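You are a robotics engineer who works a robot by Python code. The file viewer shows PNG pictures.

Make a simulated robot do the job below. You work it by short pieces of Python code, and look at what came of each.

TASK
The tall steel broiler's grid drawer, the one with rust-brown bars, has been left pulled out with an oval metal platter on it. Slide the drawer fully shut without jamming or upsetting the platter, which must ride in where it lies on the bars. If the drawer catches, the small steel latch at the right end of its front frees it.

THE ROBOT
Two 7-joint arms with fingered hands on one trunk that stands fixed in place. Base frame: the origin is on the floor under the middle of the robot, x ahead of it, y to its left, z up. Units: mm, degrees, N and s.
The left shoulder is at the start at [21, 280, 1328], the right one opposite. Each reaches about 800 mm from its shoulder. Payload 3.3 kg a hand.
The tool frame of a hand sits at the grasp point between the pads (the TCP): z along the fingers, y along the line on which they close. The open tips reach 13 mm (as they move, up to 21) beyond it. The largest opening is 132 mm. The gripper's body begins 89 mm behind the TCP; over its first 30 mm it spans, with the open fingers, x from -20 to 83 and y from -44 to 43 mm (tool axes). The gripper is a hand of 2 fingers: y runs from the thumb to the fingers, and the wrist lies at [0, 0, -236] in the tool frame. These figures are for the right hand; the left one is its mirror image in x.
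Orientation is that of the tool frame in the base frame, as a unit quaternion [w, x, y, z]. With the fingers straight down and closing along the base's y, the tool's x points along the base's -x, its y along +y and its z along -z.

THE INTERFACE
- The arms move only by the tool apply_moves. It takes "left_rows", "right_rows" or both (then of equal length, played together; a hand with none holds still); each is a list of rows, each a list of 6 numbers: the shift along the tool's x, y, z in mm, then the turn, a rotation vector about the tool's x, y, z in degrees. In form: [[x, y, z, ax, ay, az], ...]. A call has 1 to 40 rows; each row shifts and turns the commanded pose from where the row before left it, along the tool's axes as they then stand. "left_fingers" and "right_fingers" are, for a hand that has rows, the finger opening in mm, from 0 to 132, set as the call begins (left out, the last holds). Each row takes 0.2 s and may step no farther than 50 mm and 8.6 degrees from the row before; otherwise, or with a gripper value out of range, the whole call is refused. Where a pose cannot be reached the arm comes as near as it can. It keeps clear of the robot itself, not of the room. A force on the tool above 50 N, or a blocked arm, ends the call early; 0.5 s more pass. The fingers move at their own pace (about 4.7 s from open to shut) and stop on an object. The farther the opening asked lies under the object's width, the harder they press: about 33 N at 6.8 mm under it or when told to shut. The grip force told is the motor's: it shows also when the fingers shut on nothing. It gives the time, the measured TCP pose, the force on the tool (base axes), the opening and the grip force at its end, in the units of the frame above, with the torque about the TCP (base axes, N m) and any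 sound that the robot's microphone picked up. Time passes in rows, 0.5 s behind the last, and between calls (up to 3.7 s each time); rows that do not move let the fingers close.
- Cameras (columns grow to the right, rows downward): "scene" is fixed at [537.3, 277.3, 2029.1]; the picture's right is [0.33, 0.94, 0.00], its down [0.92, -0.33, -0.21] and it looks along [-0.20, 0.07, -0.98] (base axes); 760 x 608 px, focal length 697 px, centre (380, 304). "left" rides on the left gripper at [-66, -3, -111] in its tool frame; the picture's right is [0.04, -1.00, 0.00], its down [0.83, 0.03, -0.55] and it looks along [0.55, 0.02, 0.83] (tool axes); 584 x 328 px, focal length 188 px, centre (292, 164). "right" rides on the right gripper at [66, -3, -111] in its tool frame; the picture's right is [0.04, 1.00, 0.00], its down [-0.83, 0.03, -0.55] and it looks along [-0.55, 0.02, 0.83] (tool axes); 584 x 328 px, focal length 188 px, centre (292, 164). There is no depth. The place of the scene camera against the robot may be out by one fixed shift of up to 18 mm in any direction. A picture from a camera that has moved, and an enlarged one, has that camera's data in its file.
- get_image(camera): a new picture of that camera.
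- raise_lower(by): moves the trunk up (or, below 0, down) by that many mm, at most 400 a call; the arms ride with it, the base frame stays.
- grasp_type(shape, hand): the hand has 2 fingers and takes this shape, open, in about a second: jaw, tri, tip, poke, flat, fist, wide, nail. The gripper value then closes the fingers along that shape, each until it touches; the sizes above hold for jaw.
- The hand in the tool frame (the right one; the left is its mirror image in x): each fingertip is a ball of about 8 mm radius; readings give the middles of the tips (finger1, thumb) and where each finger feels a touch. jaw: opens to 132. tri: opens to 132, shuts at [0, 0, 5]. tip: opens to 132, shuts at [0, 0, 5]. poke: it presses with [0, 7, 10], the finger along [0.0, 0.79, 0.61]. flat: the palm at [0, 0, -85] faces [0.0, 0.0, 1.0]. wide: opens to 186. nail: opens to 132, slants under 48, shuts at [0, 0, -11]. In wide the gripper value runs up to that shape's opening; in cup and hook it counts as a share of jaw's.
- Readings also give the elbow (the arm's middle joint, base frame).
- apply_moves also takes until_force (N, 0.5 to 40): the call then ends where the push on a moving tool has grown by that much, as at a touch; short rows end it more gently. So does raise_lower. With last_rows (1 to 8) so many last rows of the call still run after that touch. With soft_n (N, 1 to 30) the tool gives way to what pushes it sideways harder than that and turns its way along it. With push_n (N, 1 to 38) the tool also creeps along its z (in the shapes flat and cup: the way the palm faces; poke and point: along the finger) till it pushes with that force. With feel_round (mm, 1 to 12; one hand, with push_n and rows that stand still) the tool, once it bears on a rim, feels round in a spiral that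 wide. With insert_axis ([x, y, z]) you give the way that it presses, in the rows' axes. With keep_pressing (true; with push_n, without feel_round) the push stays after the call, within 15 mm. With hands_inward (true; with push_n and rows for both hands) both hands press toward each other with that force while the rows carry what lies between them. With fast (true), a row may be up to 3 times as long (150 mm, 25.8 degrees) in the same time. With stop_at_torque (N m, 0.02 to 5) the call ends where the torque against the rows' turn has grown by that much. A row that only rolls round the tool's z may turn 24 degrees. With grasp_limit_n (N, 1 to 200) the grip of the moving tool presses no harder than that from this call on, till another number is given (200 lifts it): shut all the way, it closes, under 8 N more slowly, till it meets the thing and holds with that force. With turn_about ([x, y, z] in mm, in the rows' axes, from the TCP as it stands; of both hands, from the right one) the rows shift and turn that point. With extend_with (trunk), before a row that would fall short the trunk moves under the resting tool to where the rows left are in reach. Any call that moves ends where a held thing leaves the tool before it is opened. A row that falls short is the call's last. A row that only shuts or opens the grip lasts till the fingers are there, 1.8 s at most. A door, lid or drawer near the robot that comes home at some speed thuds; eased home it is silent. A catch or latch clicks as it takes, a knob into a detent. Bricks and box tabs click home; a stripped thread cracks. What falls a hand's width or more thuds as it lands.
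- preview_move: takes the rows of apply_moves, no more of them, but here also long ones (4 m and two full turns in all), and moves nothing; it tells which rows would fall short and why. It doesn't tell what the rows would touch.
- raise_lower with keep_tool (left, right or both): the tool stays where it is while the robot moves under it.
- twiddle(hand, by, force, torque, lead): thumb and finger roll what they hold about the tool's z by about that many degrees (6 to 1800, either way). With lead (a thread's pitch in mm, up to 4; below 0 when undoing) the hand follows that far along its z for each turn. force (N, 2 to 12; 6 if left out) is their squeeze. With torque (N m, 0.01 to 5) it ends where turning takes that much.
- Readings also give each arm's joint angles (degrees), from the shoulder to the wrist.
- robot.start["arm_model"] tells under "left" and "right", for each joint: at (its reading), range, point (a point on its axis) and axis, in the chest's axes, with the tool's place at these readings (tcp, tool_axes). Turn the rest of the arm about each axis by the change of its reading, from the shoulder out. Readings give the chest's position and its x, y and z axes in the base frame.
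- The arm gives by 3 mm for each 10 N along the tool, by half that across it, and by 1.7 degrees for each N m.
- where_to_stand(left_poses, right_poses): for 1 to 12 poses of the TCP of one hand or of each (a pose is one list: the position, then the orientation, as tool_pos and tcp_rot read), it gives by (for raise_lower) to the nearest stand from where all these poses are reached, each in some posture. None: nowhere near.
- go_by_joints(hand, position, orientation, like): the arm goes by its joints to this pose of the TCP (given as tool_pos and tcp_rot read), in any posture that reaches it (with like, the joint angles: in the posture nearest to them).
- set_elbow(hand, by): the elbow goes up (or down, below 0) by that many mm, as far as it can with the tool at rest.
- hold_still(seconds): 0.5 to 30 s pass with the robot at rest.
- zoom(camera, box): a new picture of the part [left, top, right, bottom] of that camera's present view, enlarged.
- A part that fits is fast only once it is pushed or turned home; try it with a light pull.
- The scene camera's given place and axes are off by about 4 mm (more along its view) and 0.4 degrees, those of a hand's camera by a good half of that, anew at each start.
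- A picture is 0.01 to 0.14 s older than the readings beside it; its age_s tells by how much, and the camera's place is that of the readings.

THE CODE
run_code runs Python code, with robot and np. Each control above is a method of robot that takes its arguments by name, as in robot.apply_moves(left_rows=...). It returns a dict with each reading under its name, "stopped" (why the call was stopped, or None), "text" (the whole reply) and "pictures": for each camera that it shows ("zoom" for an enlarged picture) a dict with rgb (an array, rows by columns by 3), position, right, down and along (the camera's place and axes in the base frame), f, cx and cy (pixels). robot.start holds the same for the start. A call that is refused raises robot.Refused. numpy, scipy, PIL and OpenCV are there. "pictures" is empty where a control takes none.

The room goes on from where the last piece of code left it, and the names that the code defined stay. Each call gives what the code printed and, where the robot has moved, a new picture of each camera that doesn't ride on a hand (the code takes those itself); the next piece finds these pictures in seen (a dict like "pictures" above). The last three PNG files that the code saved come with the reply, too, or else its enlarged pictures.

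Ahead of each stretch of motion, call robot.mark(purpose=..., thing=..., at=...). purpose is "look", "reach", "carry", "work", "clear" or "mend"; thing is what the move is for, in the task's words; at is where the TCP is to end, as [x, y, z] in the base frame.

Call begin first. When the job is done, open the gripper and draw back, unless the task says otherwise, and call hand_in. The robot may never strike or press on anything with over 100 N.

Request:
begin()

```text
The code runs in /workdir/runs/start0.
clock: 0.0
left_tool_pos: [350.4, 379.5, 1241.5]
left_tcp_rot: [-0.001, -0.001, 1.0, 0.001]
left_wrist_force: [0.9, -0.2, -0.2]
left_torque: [-0.02, -0.01, 0.02]
left_finger_gap: 131.9
left_grip_force: 0.0
left_shape: jaw
left_fingertips: [[-0.1, 74.1, 5.3], [-0.3, -75.8, 5.9]]
left_joint angles: [-20.9, 145.7, 29.7, 102.9, -70.6, 47.6, -132.8]
left_elbow: [132.7, 434.2, 1548.5]
right_tool_pos: [278.7, 50.8, 1369.9]
right_tcp_rot: [-0.001, 0.0, 1.0, 0.0]
right_wrist_force: [0.3, 0.7, 0.1]
right_torque: [0.02, -0.01, 0.02]
right_finger_gap: 131.9
right_grip_force: 0.0
right_shape: jaw
right_fingertips: [[-0.2, 73.6, 5.0], [-0.3, -73.8, 5.0]]
right_joint angles: [163.0, -18.8, -133.5, 64.2, 18.0, 90.4, 157.4]
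right_elbow: [118.7, -166.9, 1579.9]
trunk travel left (down, up): [-609.0, 152.0]
chest position: [3.7, 3.2, 1326.6]
chest axes: [[1.0, -0.0002, -0.0069], [0.0002, 1.0, -0.002], [0.0069, 0.002, 1.0]]
at 0 s; pictures: scene
```

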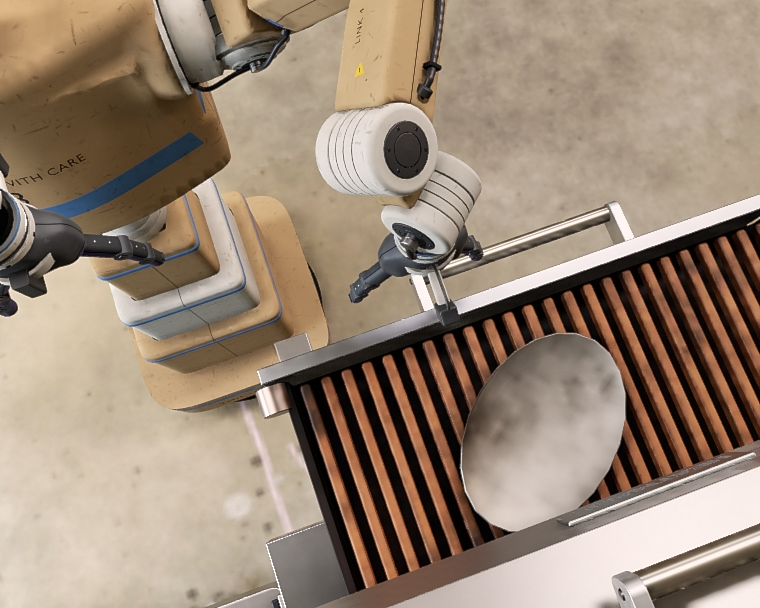

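```python
from PIL import Image
print(robot.start.keys())
print(robot.start['arm_model'])
P={}
for c in ['scene','left','right']:
    r=robot.get_image(camera=c)
    p=r['pictures'][c]; P[c]=p
    print(c,{k:v for k,v in p.items() if k!='rgb'})
    if c!='scene':
        Image.fromarray(p['rgb']).resize((1168,656),Image.LANCZOS).save(f'{c}0.png')
z=robot.zoom(camera='scene',box=[230,310,380,430])
Image.fromarray(z['pictures']['zoom']['rgb']).save('z0.png')
print({k:v for k,v in z['pictures']['zoom'].items() if k!='rgb'})
```

```text
dict_keys(['stopped', 'text', 'clock', 'left_tool_pos', 'left_tcp_rot', 'left_wrist_force', 'left_torque', 'left_finger_gap', 'left_grip_force', 'left_shape', 'left_fingertips', 'left_joint angles', 'left_elbow', 'right_tool_pos', 'right_tcp_rot', 'right_wrist_force', 'right_torque', 'right_finger_gap', 'right_grip_force', 'right_shape', 'right_fingertips', 'right_joint angles', 'right_elbow', 'trunk travel left (down, up)', 'chest position', 'chest axes', 'pictures', 'arm_model'])
{'left': {'at': [-20.87, 145.73, 29.7, 102.91, -70.6, 47.6, -132.82], 'range': [[-66.0, 170.0], [-23.0, 147.0], [-147.0, 147.0], [2.0, 144.0], [-84.0, 84.0], [-115.0, 115.0], [-172.0, 172.0]], 'point': [[16.4, 211.6, 1.4], [16.4, 277.6, 1.5], [42.0, 326.7, 69.1], [127.4, 429.6, 225.6], [304.1, 338.6, 203.3], [342.9, 374.3, 156.0], [343.3, 374.5, 101.0]], 'axis': [[0.0, -1.0, -0.002], [0.9353, 0.0007, -0.3538], [-0.2923, -0.5615, -0.7741], [0.2904, 0.7191, -0.6313], [-0.4885, -0.4559, -0.744], [-0.6797, 0.7335, -0.0033], [-0.0083, -0.0032, 1.0]], 'slides': [False, False, False, False, False, False, False], 'tcp': [344.8, 375.0, -80.3], 'tool_axes': [[-1.0, 0.0, -0.0083], [0.0, 1.0, 0.0032], [0.0083, 0.0032, -1.0]]}, 'right': {'at': [162.97, -18.85, -133.51, 64.18,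 17.99, 90.44, 157.35], 'range': [[-66.0, 170.0], [-23.0, 147.0], [-147.0, 147.0], [2.0, 144.0], [-84.0, 84.0], [-115.0, 115.0], [-172.0, 172.0]], 'point': [[16.4, -216.8, 0.5], [16.4, -282.8, 0.4], [40.4, -254.8, 79.6], [113.2, -169.8, 252.3], [241.9, -19.9, 283.4], [269.2, 45.4, 284.4], [269.6, 45.6, 229.4]], 'axis': [[0.0, -1.0, -0.002], [0.9569, 0.0006, -0.2903], [0.2747, 0.3213, 0.9063], [-0.7586, 0.6515, -0.001], [-0.01, -0.0101, 0.9999], [-0.9227, 0.3854, -0.0053], [0.0071, 0.0031, -1.0]], 'slides': [False, False, False, False, False, False, False], 'tcp': [270.8, 46.2, 48.0], 'tool_axes': [[-1.0, 0.0004, -0.0071], [0.0003, 1.0, 0.0031], [0.0071, 0.0031, -1.0]]}}
scene {'position': array([ 537.3,  277.3, 2029.1]), 'right': array([0.3331, 0.9429, 0.    ]), 'down': array([ 0.9215, -0.3255, -0.212 ]), 'along': array([-0.1999,  0.0706, -0.9773]), 'f': 697.2, 'cx': 380.0, 'cy': 304.0, 'age_s': 0.018}
left {'position': array([ 418.6,  377.8, 1351.9]), 'right': array([-0.0425, -0.9991,  0.0016]), 'down': array([-0.831 ,  0.0362,  0.5551]), 'along': array([-0.5546,  0.0222, -0.8318]), 'f': 188.2, 'cx': 292.0, 'cy': 164.0, 'age_s': 0.027}
right {'position': array([ 212.1,   48.4, 1482.1]), 'right': array([-3.990e-02,  9.992e-01, -8.000e-04]), 'down': array([0.8344, 0.0337, 0.5502]), 'along': array([ 0.5498,  0.0212, -0.835 ]), 'f': 188.2, 'cx': 292.0, 'cy': 164.0, 'age_s': 0.023}
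{'position': array([ 537.3,  277.3, 2029.1]), 'right': array([0.3331, 0.9429, 0.    ]), 'down': array([ 0.9215, -0.3255, -0.212 ]), 'along': array([-0.1999,  0.0706, -0.9773]), 'f': 3532.4, 'cx': 760.0, 'cy': -30.4, 'age_s': 0.018}
at 0 s; pictures: left0.png, right0.png, z0.png
```

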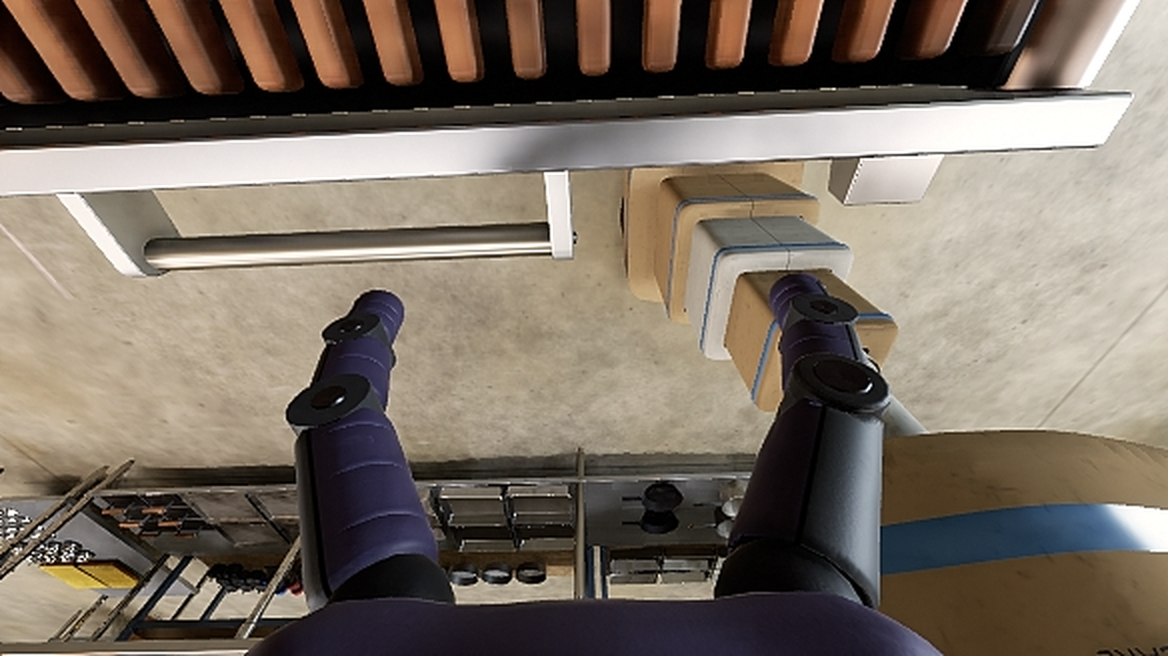

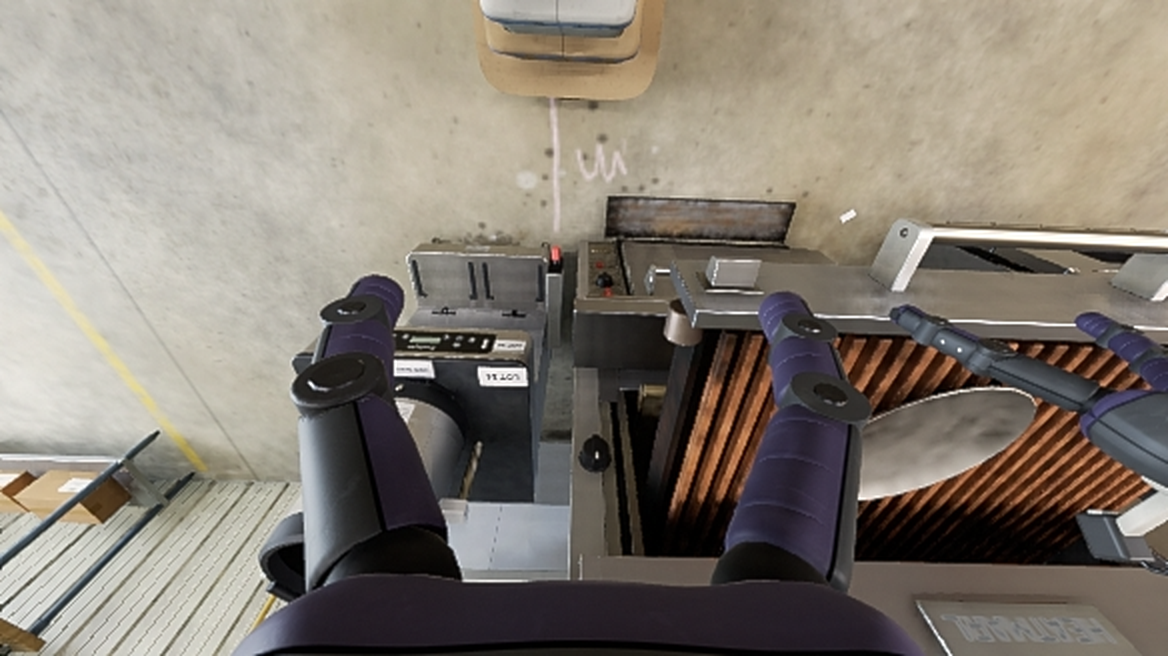

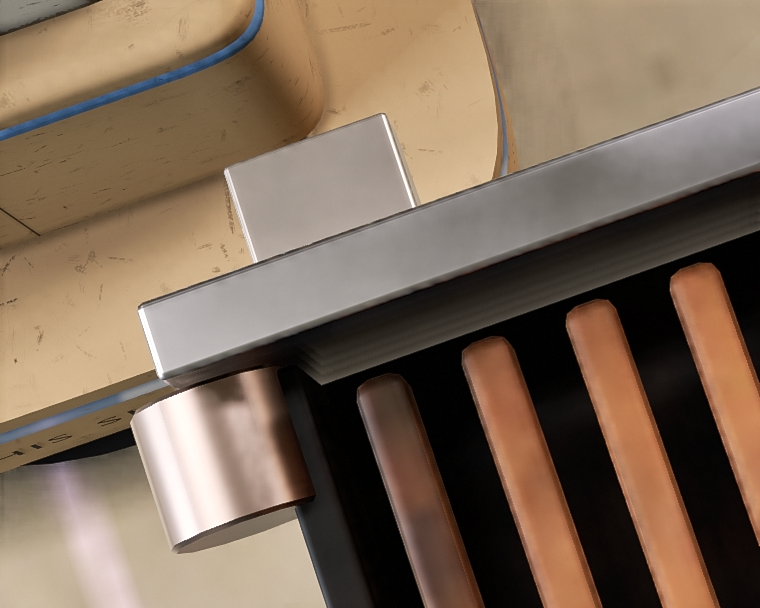

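```python
def Z(cam,box,name):
    p=robot.zoom(camera=cam,box=box)['pictures']['zoom']
    Image.fromarray(p['rgb']).save(name+'.png'); P[name]=p
    print(name,p['rgb'].shape,p['f'],p['cx'],p['cy'])
    return p
Z('right',[310,100,430,180],'zr1')
Z('right',[420,90,584,182],'zr2')
Z('scene',[390,170,660,340],'zs1')
```

```text
zr1 (328, 584, 3) 771.6 -27.8 262.4
zr2 (328, 584, 3) 670.2 -455.8 263.7
zs1 (608, 760, 3) 1962.5 -28.1 441.9
at 0 s; pictures: zr1.png, zr2.png, zs1.png
```

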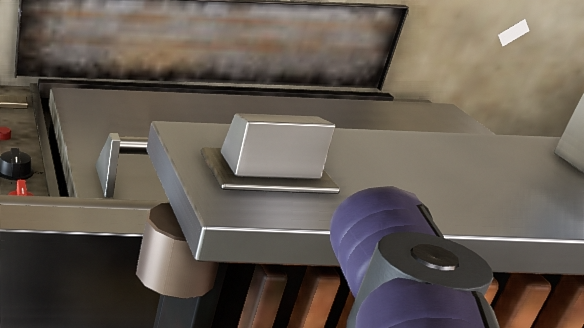

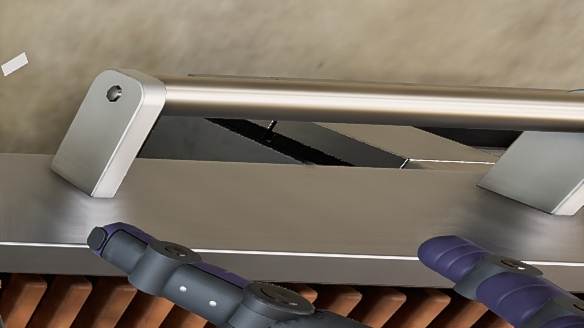

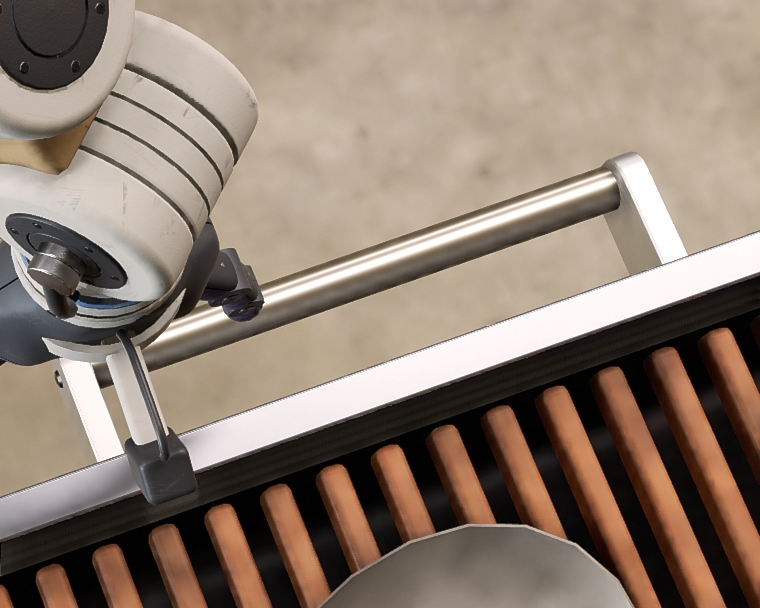

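```python
def ray(p,u,v):
    d=p['along']+p['right']*(u-p['cx'])/p['f']+p['down']*(v-p['cy'])/p['f']
    return np.array(p['position'],float),d/np.linalg.norm(d)
def tri(*obs):
    A=np.zeros((3,3));b=np.zeros(3);R=[]
    for n,u,v in obs:
        o,d=ray(P[n],u,v);M=np.eye(3)-np.outer(d,d);A+=M;b+=M@o;R.append((o,M))
    x=np.linalg.solve(A,b)
    return x.round(1),[round(float(np.linalg.norm(M@(x-o))),1) for o,M in R]
def onz(n,u,v,z):
    o,d=ray(P[n],u,v);return (o+d*(z-o[2])/d[2]).round(1)
def onx(n,u,v,x):
    o,d=ray(P[n],u,v);return (o+d*(x-o[0])/d[0]).round(1)
def proj(n,x):
    p=P[n];d=np.array(x)-p['position'];w=d@p['along']
    return np.array([p['cx']+p['f']*(d@p['right'])/w,p['cy']+p['f']*(d@p['down'])/w]).round(1)
print('front top right near',tri(('z0',139,306),('zr1',202,228),('left',1104/2,145/2)))
print('front top right far',tri(('z0',160,379),('zr1',195,259),('left',1132/2,92/2)))
print('latch top near right',tri(('z0',225,168),('zr1',247,122),('left',920/2,201/2)))
print('latch top near left',tri(('z0',385,113),('zr1',335,125),('left',843/2,205/2)))
print('bracket R root top',tri(('zs1',97,461),('zr2',92,196),('left',568/2,171/2)))
print('bracket L root top',tri(('zs1',663,263),('zr2',553,213),('left',78/2,193/2)))
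print('bar L end',tri(('zs1',612,190),('left',148/2,254/2)))
print('bar R end',tri(('zs1',98,370),('left',549/2,238/2),('zr2',160,95)))
Z('left',[0,60,150,160],'zl1')
Z('left',[230,60,380,160],'zl2')
Z('scene',[440,310,760,566],'zs2')
```

```text
Traceback (most recent call last):
  File "code3", line 17, in <module>
    print('front top right near',tri(('z0',139,306),('zr1',202,228),('left',1104/2,145/2)))
                                 ~~~^^^^^^^^^^^^^^^^^^^^^^^^^^^^^^^^^^^^^^^^^^^^^^^^^^^^^^
  File "code3", line 7, in tri
    o,d=ray(P[n],u,v);M=np.eye(3)-np.outer(d,d);A+=M;b+=M@o;R.append((o,M))
            ~^^^
KeyError: 'z0'
at 0 s; pictures: none, as the robot has not moved
```

```python
P['z0']=z['pictures']['zoom']
print('front top right near',tri(('z0',139,306),('zr1',202,228),('left',1104/2,145/2)))
print('front top right far',tri(('z0',160,379),('zr1',195,259),('left',1132/2,92/2)))
print('latch top near right',tri(('z0',225,168),('zr1',247,122),('left',920/2,201/2)))
print('latch top near left',tri(('z0',385,113),('zr1',335,125),('left',843/2,205/2)))
print('bracket R root top',tri(('zs1',97,461),('zr2',92,196),('left',568/2,171/2)))
print('bracket L root top',tri(('zs1',663,263),('zr2',553,213),('left',78/2,193/2)))
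print('bar L end',tri(('zs1',612,190),('left',148/2,254/2)))
print('bar R end',tri(('zs1',98,370),('left',549/2,238/2),('zr2',160,95)))
Z('left',[0,60,150,160],'zl1')
Z('left',[230,60,380,160],'zl2')
Z('scene',[440,310,760,566],'zs2')
```

```text
front top right near (array([ 389. ,  164.6, 1178.4]), [5.7, 3.9, 3.9])
front top right far (array([ 407.3,  164.6, 1176.6]), [5.0, 3.1, 3.6])
latch top near right (array([ 355. ,  190.7, 1132.9]), [5.1, 3.7, 3.7])
latch top near left (array([ 354.9,  233.8, 1132.7]), [5.2, 3.6, 4.1])
bracket R root top (array([ 380.7,  389.2, 1125.2]), [5.8, 7.7, 6.0])
bracket L root top (array([ 380.8,  681.6, 1120.9]), [5.1, 8.7, 6.9])
bar L end (array([ 331.1,  685.8, 1104.2]), [2.3, 2.3])
bar R end (array([ 331. ,  409.5, 1104.2]), [5.8, 5.2, 1.3])
zl1 (328, 584, 3) 617.3 957.8 341.1
zl2 (328, 584, 3) 617.3 249.4 341.1
zs2 (608, 760, 3) 1655.8 -142.5 -14.2
at 0 s; pictures: zl1.png, zl2.png, zs2.png
```

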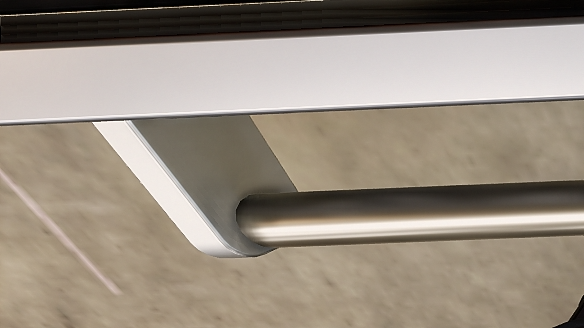

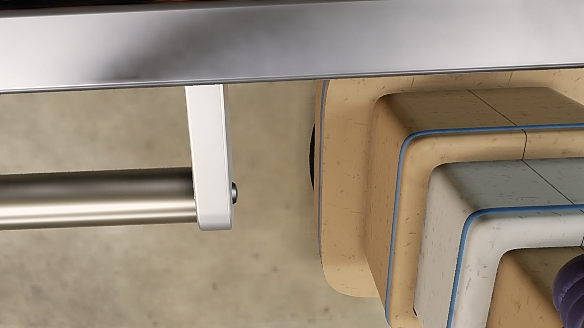

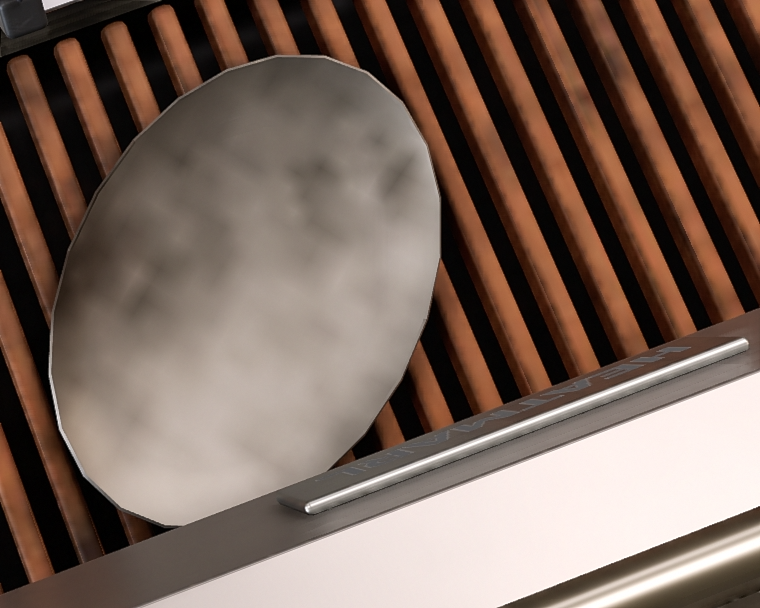

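```python
print('front top right near',tri(('zr1',202,228),('left',1104/2,145/2)))
print('front top right far',tri(('zr1',195,259),('left',1132/2,92/2)))
print('latch top near right',tri(('zr1',247,122),('left',920/2,201/2)))
print('latch top near left',tri(('zr1',335,125),('left',843/2,205/2)))
print('screw',tri(('zr2',114,93),('zl2',235,193)),tri(('zr2',114,93),('zl2',235,193),('zs1',59,377)))
Z('right',[270,140,430,300],'zr3')
Z('right',[335,118,395,158],'zr4')
Z('scene',[200,480,400,608],'zs3')
```

```text
front top right near (array([ 386.9,  160.6, 1179.3]), [1.5, 1.5])
front top right far (array([ 405.3,  161.2, 1177.4]), [1.1, 1.1])
latch top near right (array([ 353.2,  187.4, 1133.6]), [2.0, 2.0])
latch top near left (array([ 353. ,  230.5, 1133.6]), [2.1, 2.1])
screw (array([ 328.8,  386. , 1102.1]), [2.2, 2.2]) (array([ 329.5,  390.2, 1099.4]), [3.4, 4.4, 5.3])
zr3 (328, 584, 3) 385.8 173.1 49.2
zr4 (328, 584, 3) 1543.2 -306.6 377.2
zs3 (608, 760, 3) 2649.3 684.0 -547.2
at 0 s; pictures: zr3.png, zr4.png, zs3.png
```

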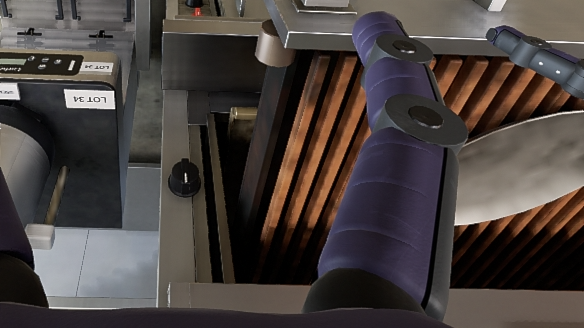

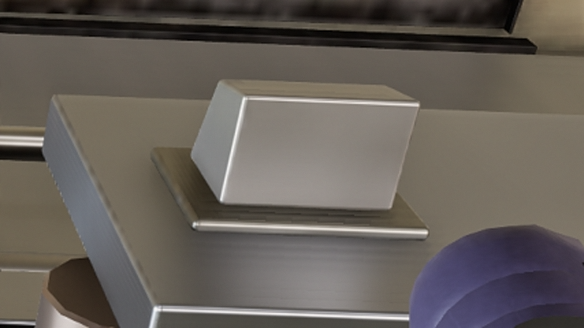

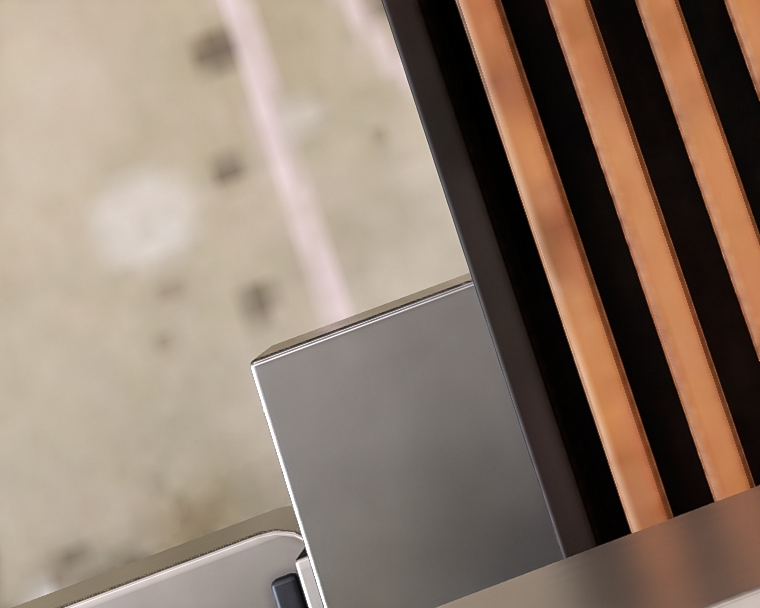

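```python
def plane(n,a,b):
    o,d1=ray(P[n],*a);_,d2=ray(P[n],*b);N=np.cross(d1,d2);N/=np.linalg.norm(N);return N,N@o
def line(pl,ys):
    out=[]
    for y in ys:
        A=np.array([[N[0],N[2]] for N,c in pl]);b=np.array([c-N[1]*y for N,c in pl])
        x,z_=np.linalg.lstsq(A,b,rcond=None)[0];out.append([round(x,1),y,round(z_,1)])
    return np.array(out)
print('hood low edge',line([plane('zs2',(0,593),(755,308)),plane('right',(583/2,557/2),(1160/2,567/2))],[150,400,700]))
print('front top edge',line([plane('left',(1104/2,145/2),(0,196/2)),plane('zr2',(0,243),(584,265))],[150,400,700]))
print('front top edge w/ scene',line([plane('scene',(258,370.5),(760,194)),plane('zr2',(0,243),(584,265))],[150,400,700]))
print('on z', onz('scene',258,370.5,1178),onz('scene',760,194,1178), onz('left',1104/2,145/2,1178),onz('left',0,98,1178))
print('bar',line([plane('zl2',(0,202),(192,195)),plane('zr2',(165,95),(584,112))],[400,550,680]))
print('bar',line([plane('zl1',(270,220),(584,209)),plane('zr2',(165,95),(584,112))],[400,550,680]))
print('bar',line([plane('zs1',(270,298),(612,190)),plane('zr2',(165,95),(584,112))],[400,550,680]))
print('shelf corner',tri(('zs3',253,363),('zr3',163,33)))
print('drawer side dir',onz('zs3',384,0,1150),onz('zs3',567,556,1150))
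for n,(u,v) in dict(tl=(247,97),tr=(420,102),bl=(221,80),br=(388,85)).items(): print(n,onx('zr4',u,v,353))
for n,(u,v) in dict(rootl=(224,204),rootr=(393,209),pl1=(194,224),pl2=(428,231),pl3=(153,149)).items(): print(n,onx('zr4',u,v,383))
print('front bottom',onx('zr4',52,95,387),'front top',onx('zr4',157,308,387))
print('platter', [onz('scene',u,v,1170) for u,v in [(570,333),(626,400),(520,531),(461,465)]])
Z('right',[420,170,584,328],'zr5')
Z('scene',[560,450,760,608],'zs4')
```

```text
hood low edge [[ 657.3  150.  1271.2]
 [ 656.9  400.  1270.6]
 [ 656.5  700.  1269.8]]
front top edge [[ 386.3  150.  1182.4]
 [ 386.4  400.  1183.5]
 [ 386.6  700.  1184.9]]
front top edge w/ scene [[ 391.3  150.  1173.8]
 [ 390.9  400.  1175.9]
 [ 390.3  700.  1178.5]]
on z [ 392.   170.3 1178. ] [ 389.7  850.7 1178. ] [ 385.5  160.2 1178. ] [ 385.3  641.4 1178. ]
bar [[ 328.6  400.  1107.1]
 [ 329.1  550.  1106.1]
 [ 329.4  680.  1105.2]]
bar [[ 328.1  400.  1109. ]
 [ 328.6  550.  1107.6]
 [ 329.   680.  1106.5]]
bar [[ 327.5  400.  1110.7]
 [ 329.8  550.  1103.8]
 [ 331.7  680.  1097.9]]
shelf corner (array([611. ,  47.8, 815.2]), [4.7, 4.7])
drawer side dir [ 496.6  188.3 1150. ] [ 676.8  189.4 1150. ]
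tl [ 353.   185.5 1138.9]
tr [ 353.   227.4 1138. ]
bl [ 353.   182.1 1128.9]
br [ 353.   223.5 1128. ]
rootl [ 383.   187.8 1135.6]
rootr [ 383.   230.8 1135. ]
pl1 [ 383.   177.1 1147.1]
pl2 [ 383.   235.1 1146.4]
pl3 [ 383.   177.8 1104.2]
front bottom [ 387.   159.9 1060.2] front top [ 387.   160.2 1181.5]
platter [array([ 475.6,  550.9, 1170. ]), array([ 575.3,  583.3, 1170. ]), array([ 674.4,  403.7, 1170. ]), array([ 580.5,  365.2, 1170. ])]
zr5 (328, 584, 3) 390.7 -22.2 -12.5
zs4 (608, 760, 3) 2649.3 -684.0 -547.2
at 0 s; pictures: zr5.png, zs4.png
```

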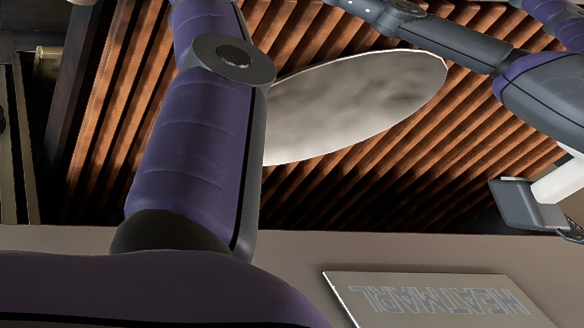

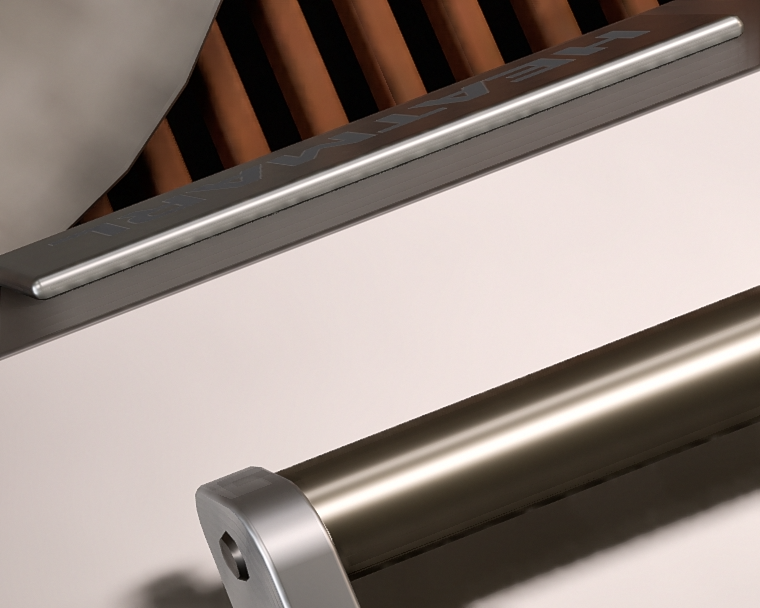

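```python
from scipy.spatial.transform import Rotation as Ro, Slerp
def q2R(q): return Ro.from_quat([q[1],q[2],q[3],q[0]])
def R2q(R): x,y,z_,w=R.as_quat(); return [float(w),float(x),float(y),float(z_)]
def rows_from(p0,R0,poses):
    rows=[];p=np.array(p0,float);R=R0
    for p1,R1 in poses:
        rows.append([float(v) for v in np.r_[R.inv().apply(np.array(p1)-p),(R.inv()*R1).as_rotvec(degrees=True)]]);p=np.array(p1,float);R=R1
    return rows
def Rgrip(tilt,yaw=0):
    t=np.radians(tilt);zt=np.array([np.cos(t),0,-np.sin(t)]);xt=np.array([0,-1.,0]);yt=np.cross(zt,xt)
    return Ro.from_matrix(np.c_[xt,yt,zt])*Ro.from_rotvec([0,-yaw,0],degrees=True)
def bez(pts,s):
    pts=[np.array(p,float) for p in pts]
    while len(pts)>1: pts=[a+(b-a)*s for a,b in zip(pts,pts[1:])]
    return pts[0]
sm=lambda s:s*s*(3-2*s)
S=robot.start
pL=np.array(S['left_tool_pos']);RL=q2R(S['left_tcp_rot'])
bar=np.array([329,538,1106.])
for tilt,yaw in [(45,0),(35,0),(25,0),(35,15)]:
    Rg=Rgrip(tilt,yaw);zt=Rg.apply([0,0,1]);pre=bar-60*zt
    sl=Slerp([0,1],Ro.concatenate([RL,Rg]))
    poses=[(bez([pL,[300,480,1230],pre-30*zt,pre],s),sl(s)) for s in np.linspace(0,1,17)[1:]]
    poses+=[(bar,Rg)]+[(bar+[d,0,0],Rg) for d in range(20,381,20)]
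    r=robot.preview_move(left_rows=rows_from(pL,RL,poses))
    print(tilt,yaw,zt.round(2),r['text'])
    print(robot.where_to_stand(left_poses=[list(map(float,bar+[d,0,0]))+R2q(Rg) for d in (-50,0,150,300,340)])['text'])
```

```text
45 0 [ 0.71  0.   -0.71] left hand would fall short: row 36 (row 36: joint 3 at its end (1 is at the shoulder); short by 23.0 mm and 0.0 degrees; no clear posture reaches the last pose from here; with extend_with the robot looks for a place from which the rows are in reach)
left fingertips at the last pose, as now bent (base frame): [[660.0, 536.0, 1051.0], [765.0, 536.0, 1157.0]]
by: None
35 0 [ 0.82  0.   -0.57] left hand would fall short: row 36 (row 36: the arm is stretched; short by 4.0 mm and 0.0 degrees; the last pose is in reach with the trunk moved by -50.0 mm; with extend_with the robot looks for a place from which the rows are in reach)
left fingertips at the last pose, as now bent (base frame): [[672.0, 536.0, 1044.0], [757.0, 536.0, 1166.0]]
by: -100.0
25 0 [ 0.91  0.   -0.42] every row is in reach
left fingertips at the last pose, as now bent (base frame): [[683.0, 536.0, 1039.0], [746.0, 536.0, 1175.0]]
by: -100.0
35 15 [ 0.79  0.26 -0.55] left hand would fall short: row 14, 15, 16, 17 (row 14: joint 4 at its end (1 is at the shoulder); short by 5.0 mm and 6.0 degrees; another posture of the arm reaches the last pose; with extend_with the robot looks for a place from which the rows are in reach)
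left fingertips at the last pose, as now bent (base frame): [[671.0, 538.0, 1044.0], [756.0, 538.0, 1167.0]]
by: 0.0
at 0 s; pictures: scene
```

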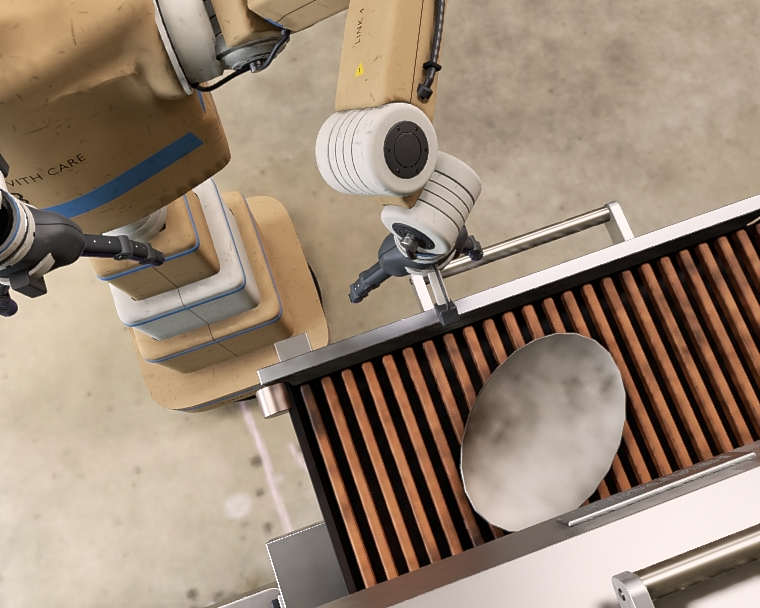

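```python
Rg=Rgrip(25);zt=Rg.apply([0,0,1]);pre=bar-50*zt
sl=Slerp([0,1],Ro.concatenate([RL,Rg]))
poses=[(bez([pL,[300,450,1240],pre-25*zt+[0,0,15],pre],sm(s)),sl(sm(s))) for s in np.linspace(0,1,21)[1:]]
for i,(p,R) in enumerate(poses):
    g=max(60,132-28*0.2*(i+1))/2+8
    print(p.round(),(p+R.apply([0,g,5])).round(),(p+R.apply([0,-g,5])).round())
rows=rows_from(pL,RL,poses)
pv=robot.preview_move(left_rows=rows);print(pv['text'])
if 'every row is in reach' in pv['text']:
    robot.mark(purpose='reach',thing="grid drawer's handle",at=[float(v) for v in bar])
    r=robot.apply_moves(left_rows=rows,left_fingers=60);print(r['text'])
    cL=(pre.copy(),Rg)
def G(c,name,s=2):
    p=robot.get_image(camera=c)['pictures'][c];P[name]=p
    h,w=p['rgb'].shape[:2]
    Image.fromarray(p['rgb']).resize((w*s,h*s),Image.LANCZOS).save(name+'.png');return p
G('left','l1');G('right','r1')
```

```text
[ 349.  381. 1241.] [ 348.  452. 1236.] [ 350.  310. 1237.]
[ 346.  385. 1241.] [ 344.  454. 1235.] [ 349.  317. 1238.]
[ 341.  393. 1240.] [ 336.  458. 1232.] [ 347.  327. 1239.]
[ 335.  402. 1238.] [ 327.  463. 1227.] [ 344.  340. 1239.]
[ 328.  413. 1235.] [ 316.  471. 1221.] [ 341.  355. 1239.]
[ 320.  427. 1230.] [ 305.  479. 1213.] [ 337.  372. 1237.]
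[ 312.  441. 1223.] [ 294.  489. 1203.] [ 332.  391. 1234.]
[ 304.  456. 1214.] [ 284.  498. 1191.] [ 326.  412. 1229.]
[ 296.  471. 1204.] [ 276.  507. 1179.] [ 321.  432. 1222.]
[ 290.  485. 1193.] [ 269.  516. 1165.] [ 316.  452. 1213.]
[ 284.  498. 1182.] [ 264.  523. 1152.] [ 311.  471. 1204.]
[ 280.  510. 1171.] [ 262.  529. 1140.] [ 306.  489. 1194.]
[ 278.  519. 1160.] [ 261.  534. 1129.] [ 303.  503. 1185.]
[ 277.  527. 1151.] [ 261.  538. 1118.] [ 302.  514. 1178.]
[ 277.  532. 1143.] [ 262.  540. 1109.] [ 301.  523. 1172.]
[ 279.  535. 1137.] [ 264.  540. 1102.] [ 302.  529. 1167.]
[ 280.  537. 1132.] [ 267.  540. 1097.] [ 302.  534. 1164.]
[ 282.  538. 1129.] [ 270.  539. 1093.] [ 303.  536. 1161.]
[ 283.  538. 1128.] [ 271.  538. 1091.] [ 304.  538. 1160.]
[ 284.  538. 1127.] [ 272.  538. 1091.] [ 304.  538. 1159.]
every row is in reach
left fingertips at the last pose, as now bent (base frame): [[257.0, 537.0, 1058.0], [320.0, 537.0, 1193.0]]
clock: 5.0
left_tool_pos: [284.3, 536.8, 1127.5]
left_tcp_rot: [0.38, -0.594, 0.598, -0.381]
left_wrist_force: [0.2, -0.3, -0.3]
left_torque: [0.02, 0.01, 0.02]
left_finger_gap: 59.5
left_grip_force: 0.1
left_shape: jaw
left_fingertips: [[0.6, 37.8, 5.3], [0.0, -38.1, 4.8]]
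left_joint angles: [98.4, 141.4, -110.0, 132.6, -19.4, 1.6, -107.3]
left_elbow: [-187.5, 484.1, 1285.5]
right_tool_pos: [278.4, 50.7, 1369.8]
right_tcp_rot: [-0.002, 0.0, 1.0, -0.001]
right_wrist_force: [0.4, -1.1, 0.1]
right_torque: [-0.04, -0.01, 0.01]
right_finger_gap: 131.9
right_grip_force: 0.1
right_shape: jaw
right_fingertips: [[-0.2, 73.6, 5.0], [-0.3, -73.8, 5.0]]
right_joint angles: [162.6, -18.9, -133.9, 64.1, 18.1, 90.4, 157.1]
right_elbow: [119.8, -166.8, 1578.8]
left joints allow a turn about the tool's z of: [60.0, -280.0]
trunk travel left (down, up): [-609.0, 152.0]
chest position: [1.9, 3.5, 1326.1]
chest axes: [[1.0, 0.0, -0.0051], [0.0, 1.0, -0.0026], [0.0051, 0.0026, 1.0]]
at 5 s; pictures: scene, l1.png, r1.png
```

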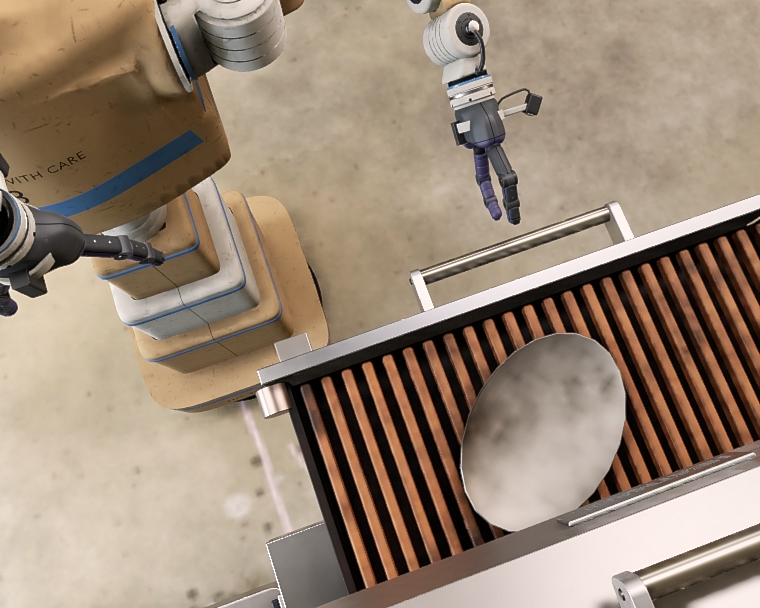

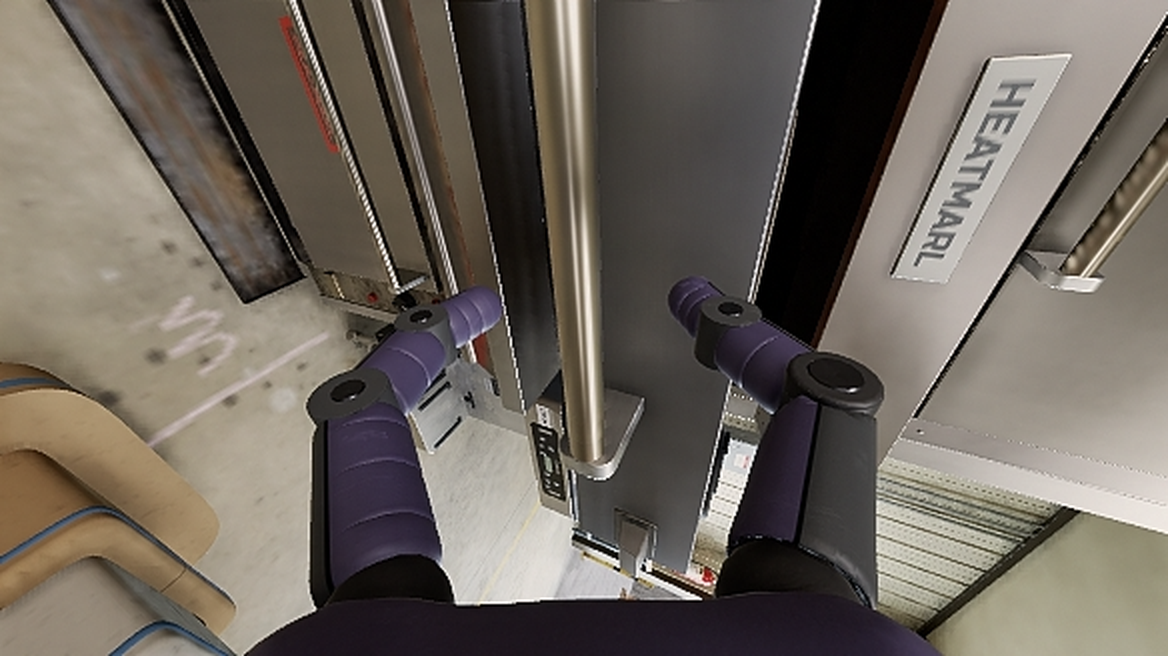

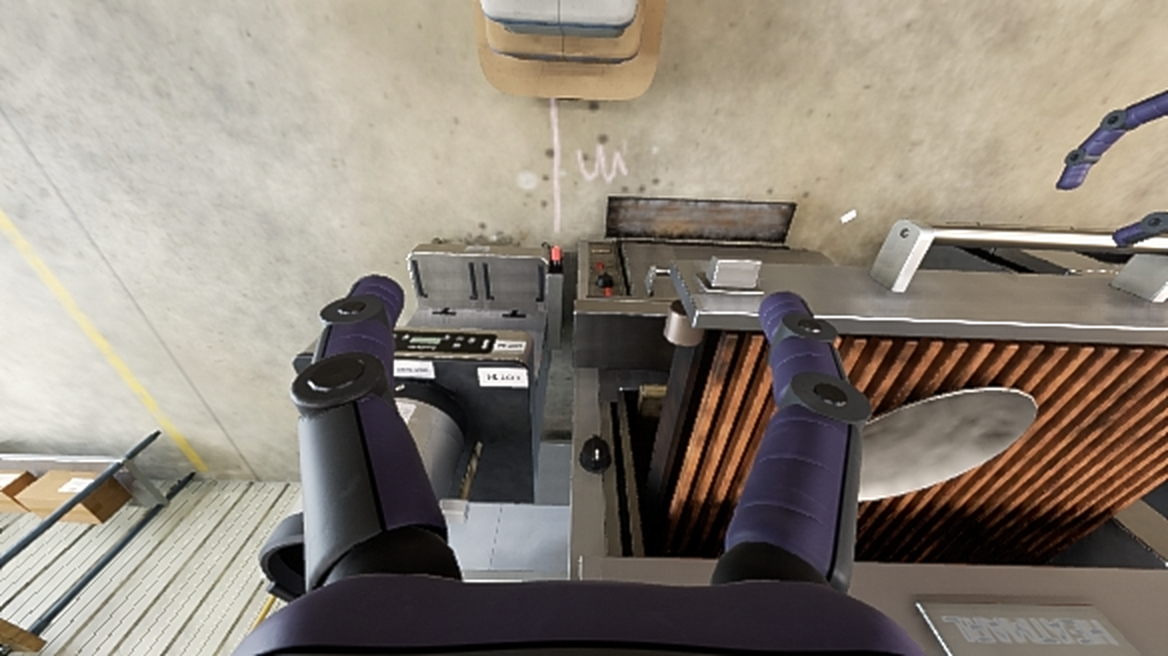

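```python
pb=plane('l1',(560.5/2,0),(587.5/2,450/2))
print(line([pb,plane('zl2',(0,202),(192,195))],[400,540,680]))
print(line([pb,plane('zl1',(270,220),(584,209))],[400,540,680]))
print(line([pb,plane('zr2',(165,95),(584,112))],[400,540,680]))
e1=plane('l1',(525/2,0),(571/2,450/2));e2=plane('l1',(595/2,0),(604/2,450/2))
print('radius',[N@bar-c for N,c in (e1,e2)])
Z('left',[278,245,358,295],'zl3')
Z('scene',[440,90,560,260],'zs5')
```

```text
[[ 327.3  400.  1103.6]
 [ 328.   540.  1103.4]
 [ 328.7  680.  1103.3]]
[[ 326.3  400.  1104.2]
 [ 327.1  540.  1103.9]
 [ 328.   680.  1103.7]]
[[ 330.2  400.  1102.2]
 [ 330.2  540.  1102.3]
 [ 330.3  680.  1102.5]]
radius [np.float64(-13.794562536185822), np.float64(8.236125202908624)]
zl3 (328, 584, 3) 1234.6 121.4 -531.4
zs5 (608, 760, 3) 2493.5 -49.2 765.4
at 5 s; pictures: zl3.png, zs5.png
```

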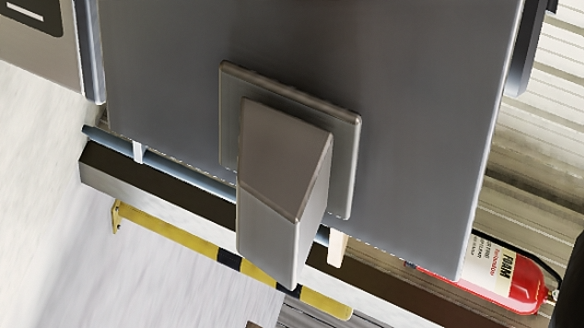

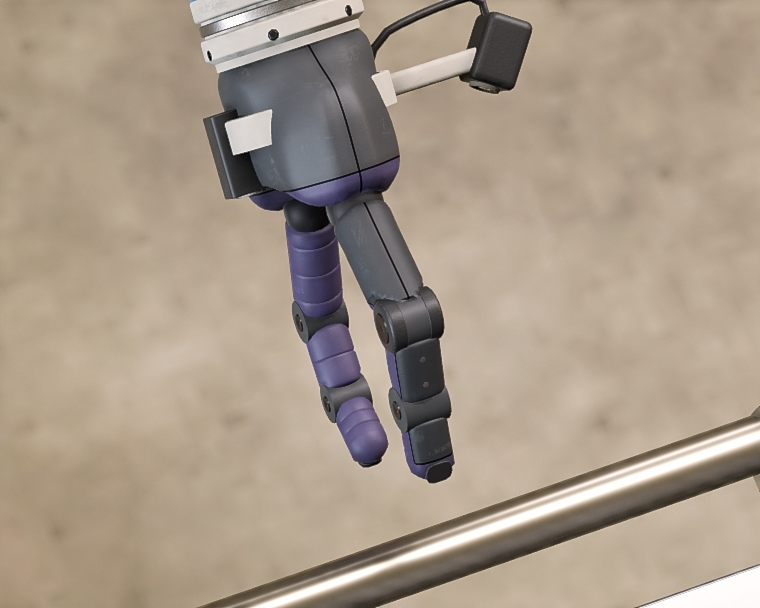

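```python
bar=np.array([328.5,538,1103.])
gp=bar-6*zt
poses=[(pre+(gp-pre)*sm(s),Rg) for s in np.linspace(0,1,7)[1:]]
robot.mark(purpose='reach',thing="grid drawer's handle",at=[float(v) for v in gp])
r=robot.apply_moves(left_rows=rows_from(pre,Rg,poses),left_fingers=40)
def show(r,h='left'):
    print('stopped',r['stopped'],'t',r['clock'],{k[len(h)+1:]:v for k,v in r.items() if k.startswith(h+'_')})
    for l in r['text'].split('\n'):
        if not l.startswith(('left_','right_','chest','trunk','clock')): print('  ',l)
show(r)
if r['stopped'] is None and np.linalg.norm(r['left_wrist_force'])<4:
    r=robot.apply_moves(left_rows=[[0]*6],left_fingers=14);show(r)
G('left','l2')
```

```text
stopped None t 6.5 {'tool_pos': [323.4, 536.4, 1106.3], 'tcp_rot': [0.38, -0.595, 0.597, -0.381], 'wrist_force': [0.0, -0.2, 0.8], 'torque': [0.01, -0.02, -0.01], 'finger_gap': 40.0, 'grip_force': 0.1, 'shape': 'jaw', 'fingertips': [[0.5, 26.3, 5.2], [-0.1, -28.2, 4.4]], 'joint angles': [103.6, 133.2, -118.2, 128.7, -15.9, -4.3, -108.7], 'elbow': [-153.5, 509.0, 1273.6]}
   left joints allow a turn about the tool's z of: [60.0, -280.0]
stopped None t 7.5 {'tool_pos': [322.4, 536.3, 1106.3], 'tcp_rot': [0.38, -0.594, 0.598, -0.381], 'wrist_force': [0.5, 0.6, -0.2], 'mean force': [0.26, -0.32, -0.22], 'torque': [0.02, 0.03, 0.0], 'finger_gap': 21.2, 'grip_force': 32.5, 'shape': 'jaw', 'fingertips': [[-0.2, 16.6, 4.1], [-0.2, -15.0, 2.5]], 'touch': [[-0.9, 12.1, 5.2], [-0.2, -9.7, 3.7]], 'joint angles': [103.6, 133.1, -118.2, 128.6, -15.9, -4.4, -108.6], 'elbow': [-153.5, 509.0, 1273.6]}
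   left joints allow a turn about the tool's z of: [60.0, -280.0]
at 8 s; pictures: scene, l2.png
```

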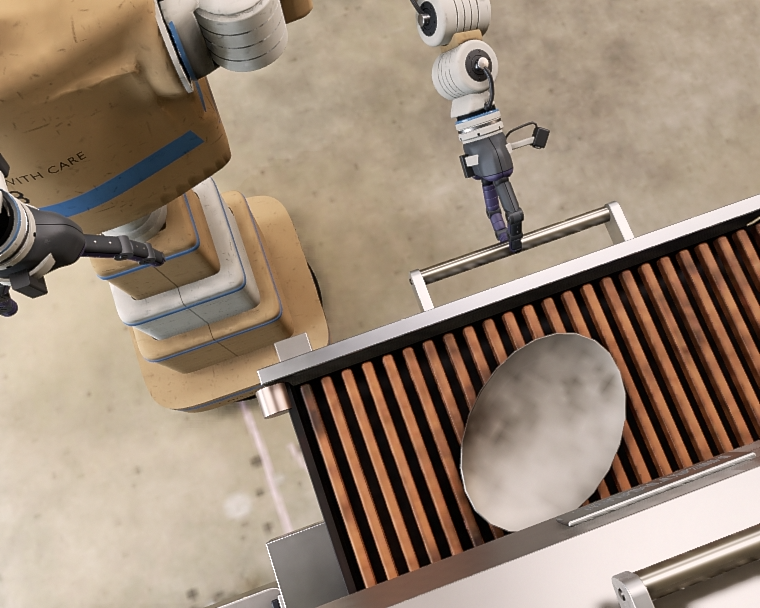

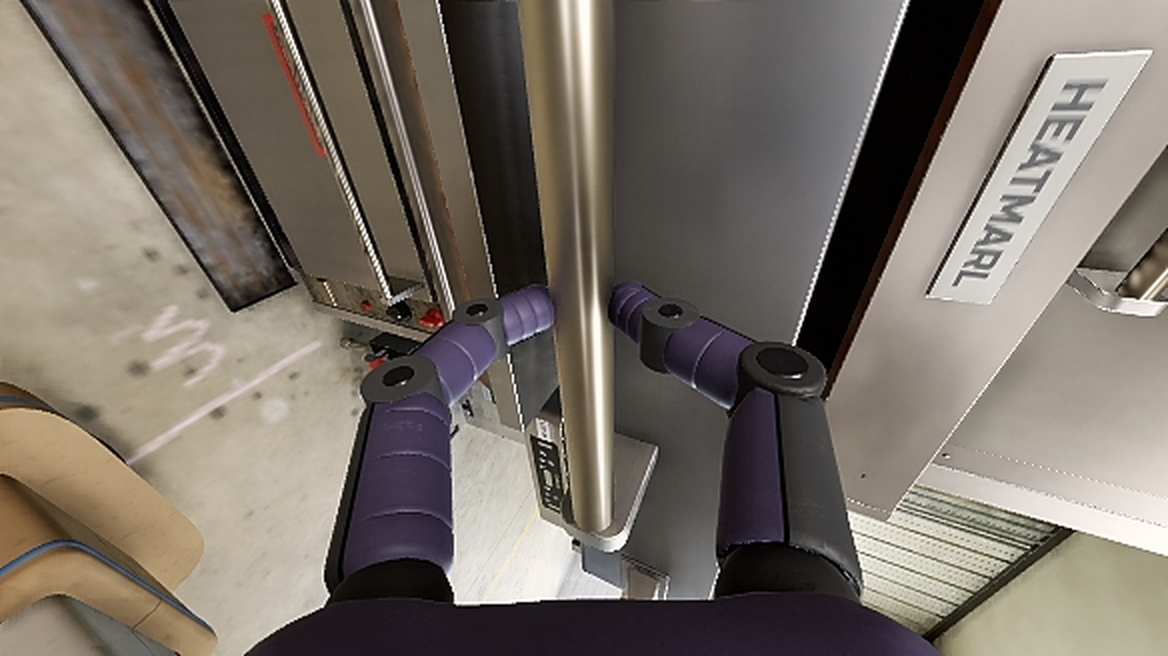

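```python
ds=np.cumsum([1.5,3]+[5]*10+[10]*25)
print(ds[-1])
poses=[(gp+[d,0,0],Rg) for d in ds]
robot.mark(purpose='work',thing="grid drawer",at=[float(v) for v in gp+[275,0,0]])
r=robot.apply_moves(left_rows=rows_from(gp,Rg,poses),until_force=20);show(r)
G('left','l3');G('right','r3')
```

```text
304.5
stopped None t 20.4 {'tool_pos': [623.5, 536.5, 1105.0], 'tcp_rot': [0.379, -0.596, 0.597, -0.379], 'wrist_force': [-11.9, 2.0, 3.0], 'torque': [0.01, -0.01, 0.0], 'finger_gap': 21.7, 'grip_force': 32.9, 'shape': 'jaw', 'fingertips': [[-0.2, 16.6, 4.1], [-0.2, -15.0, 2.5]], 'touch': [[0.8, 12.2, 3.7], [-0.4, -9.9, 4.5]], 'joint angles': [96.0, 65.2, -123.5, 75.2, 0.2, -6.4, -76.8], 'elbow': [164.6, 534.8, 1322.9]}
   left joints allow a turn about the tool's z of: [100.0, -360.0]
   heard: click
at 20 s; pictures: scene, l3.png, r3.png
```

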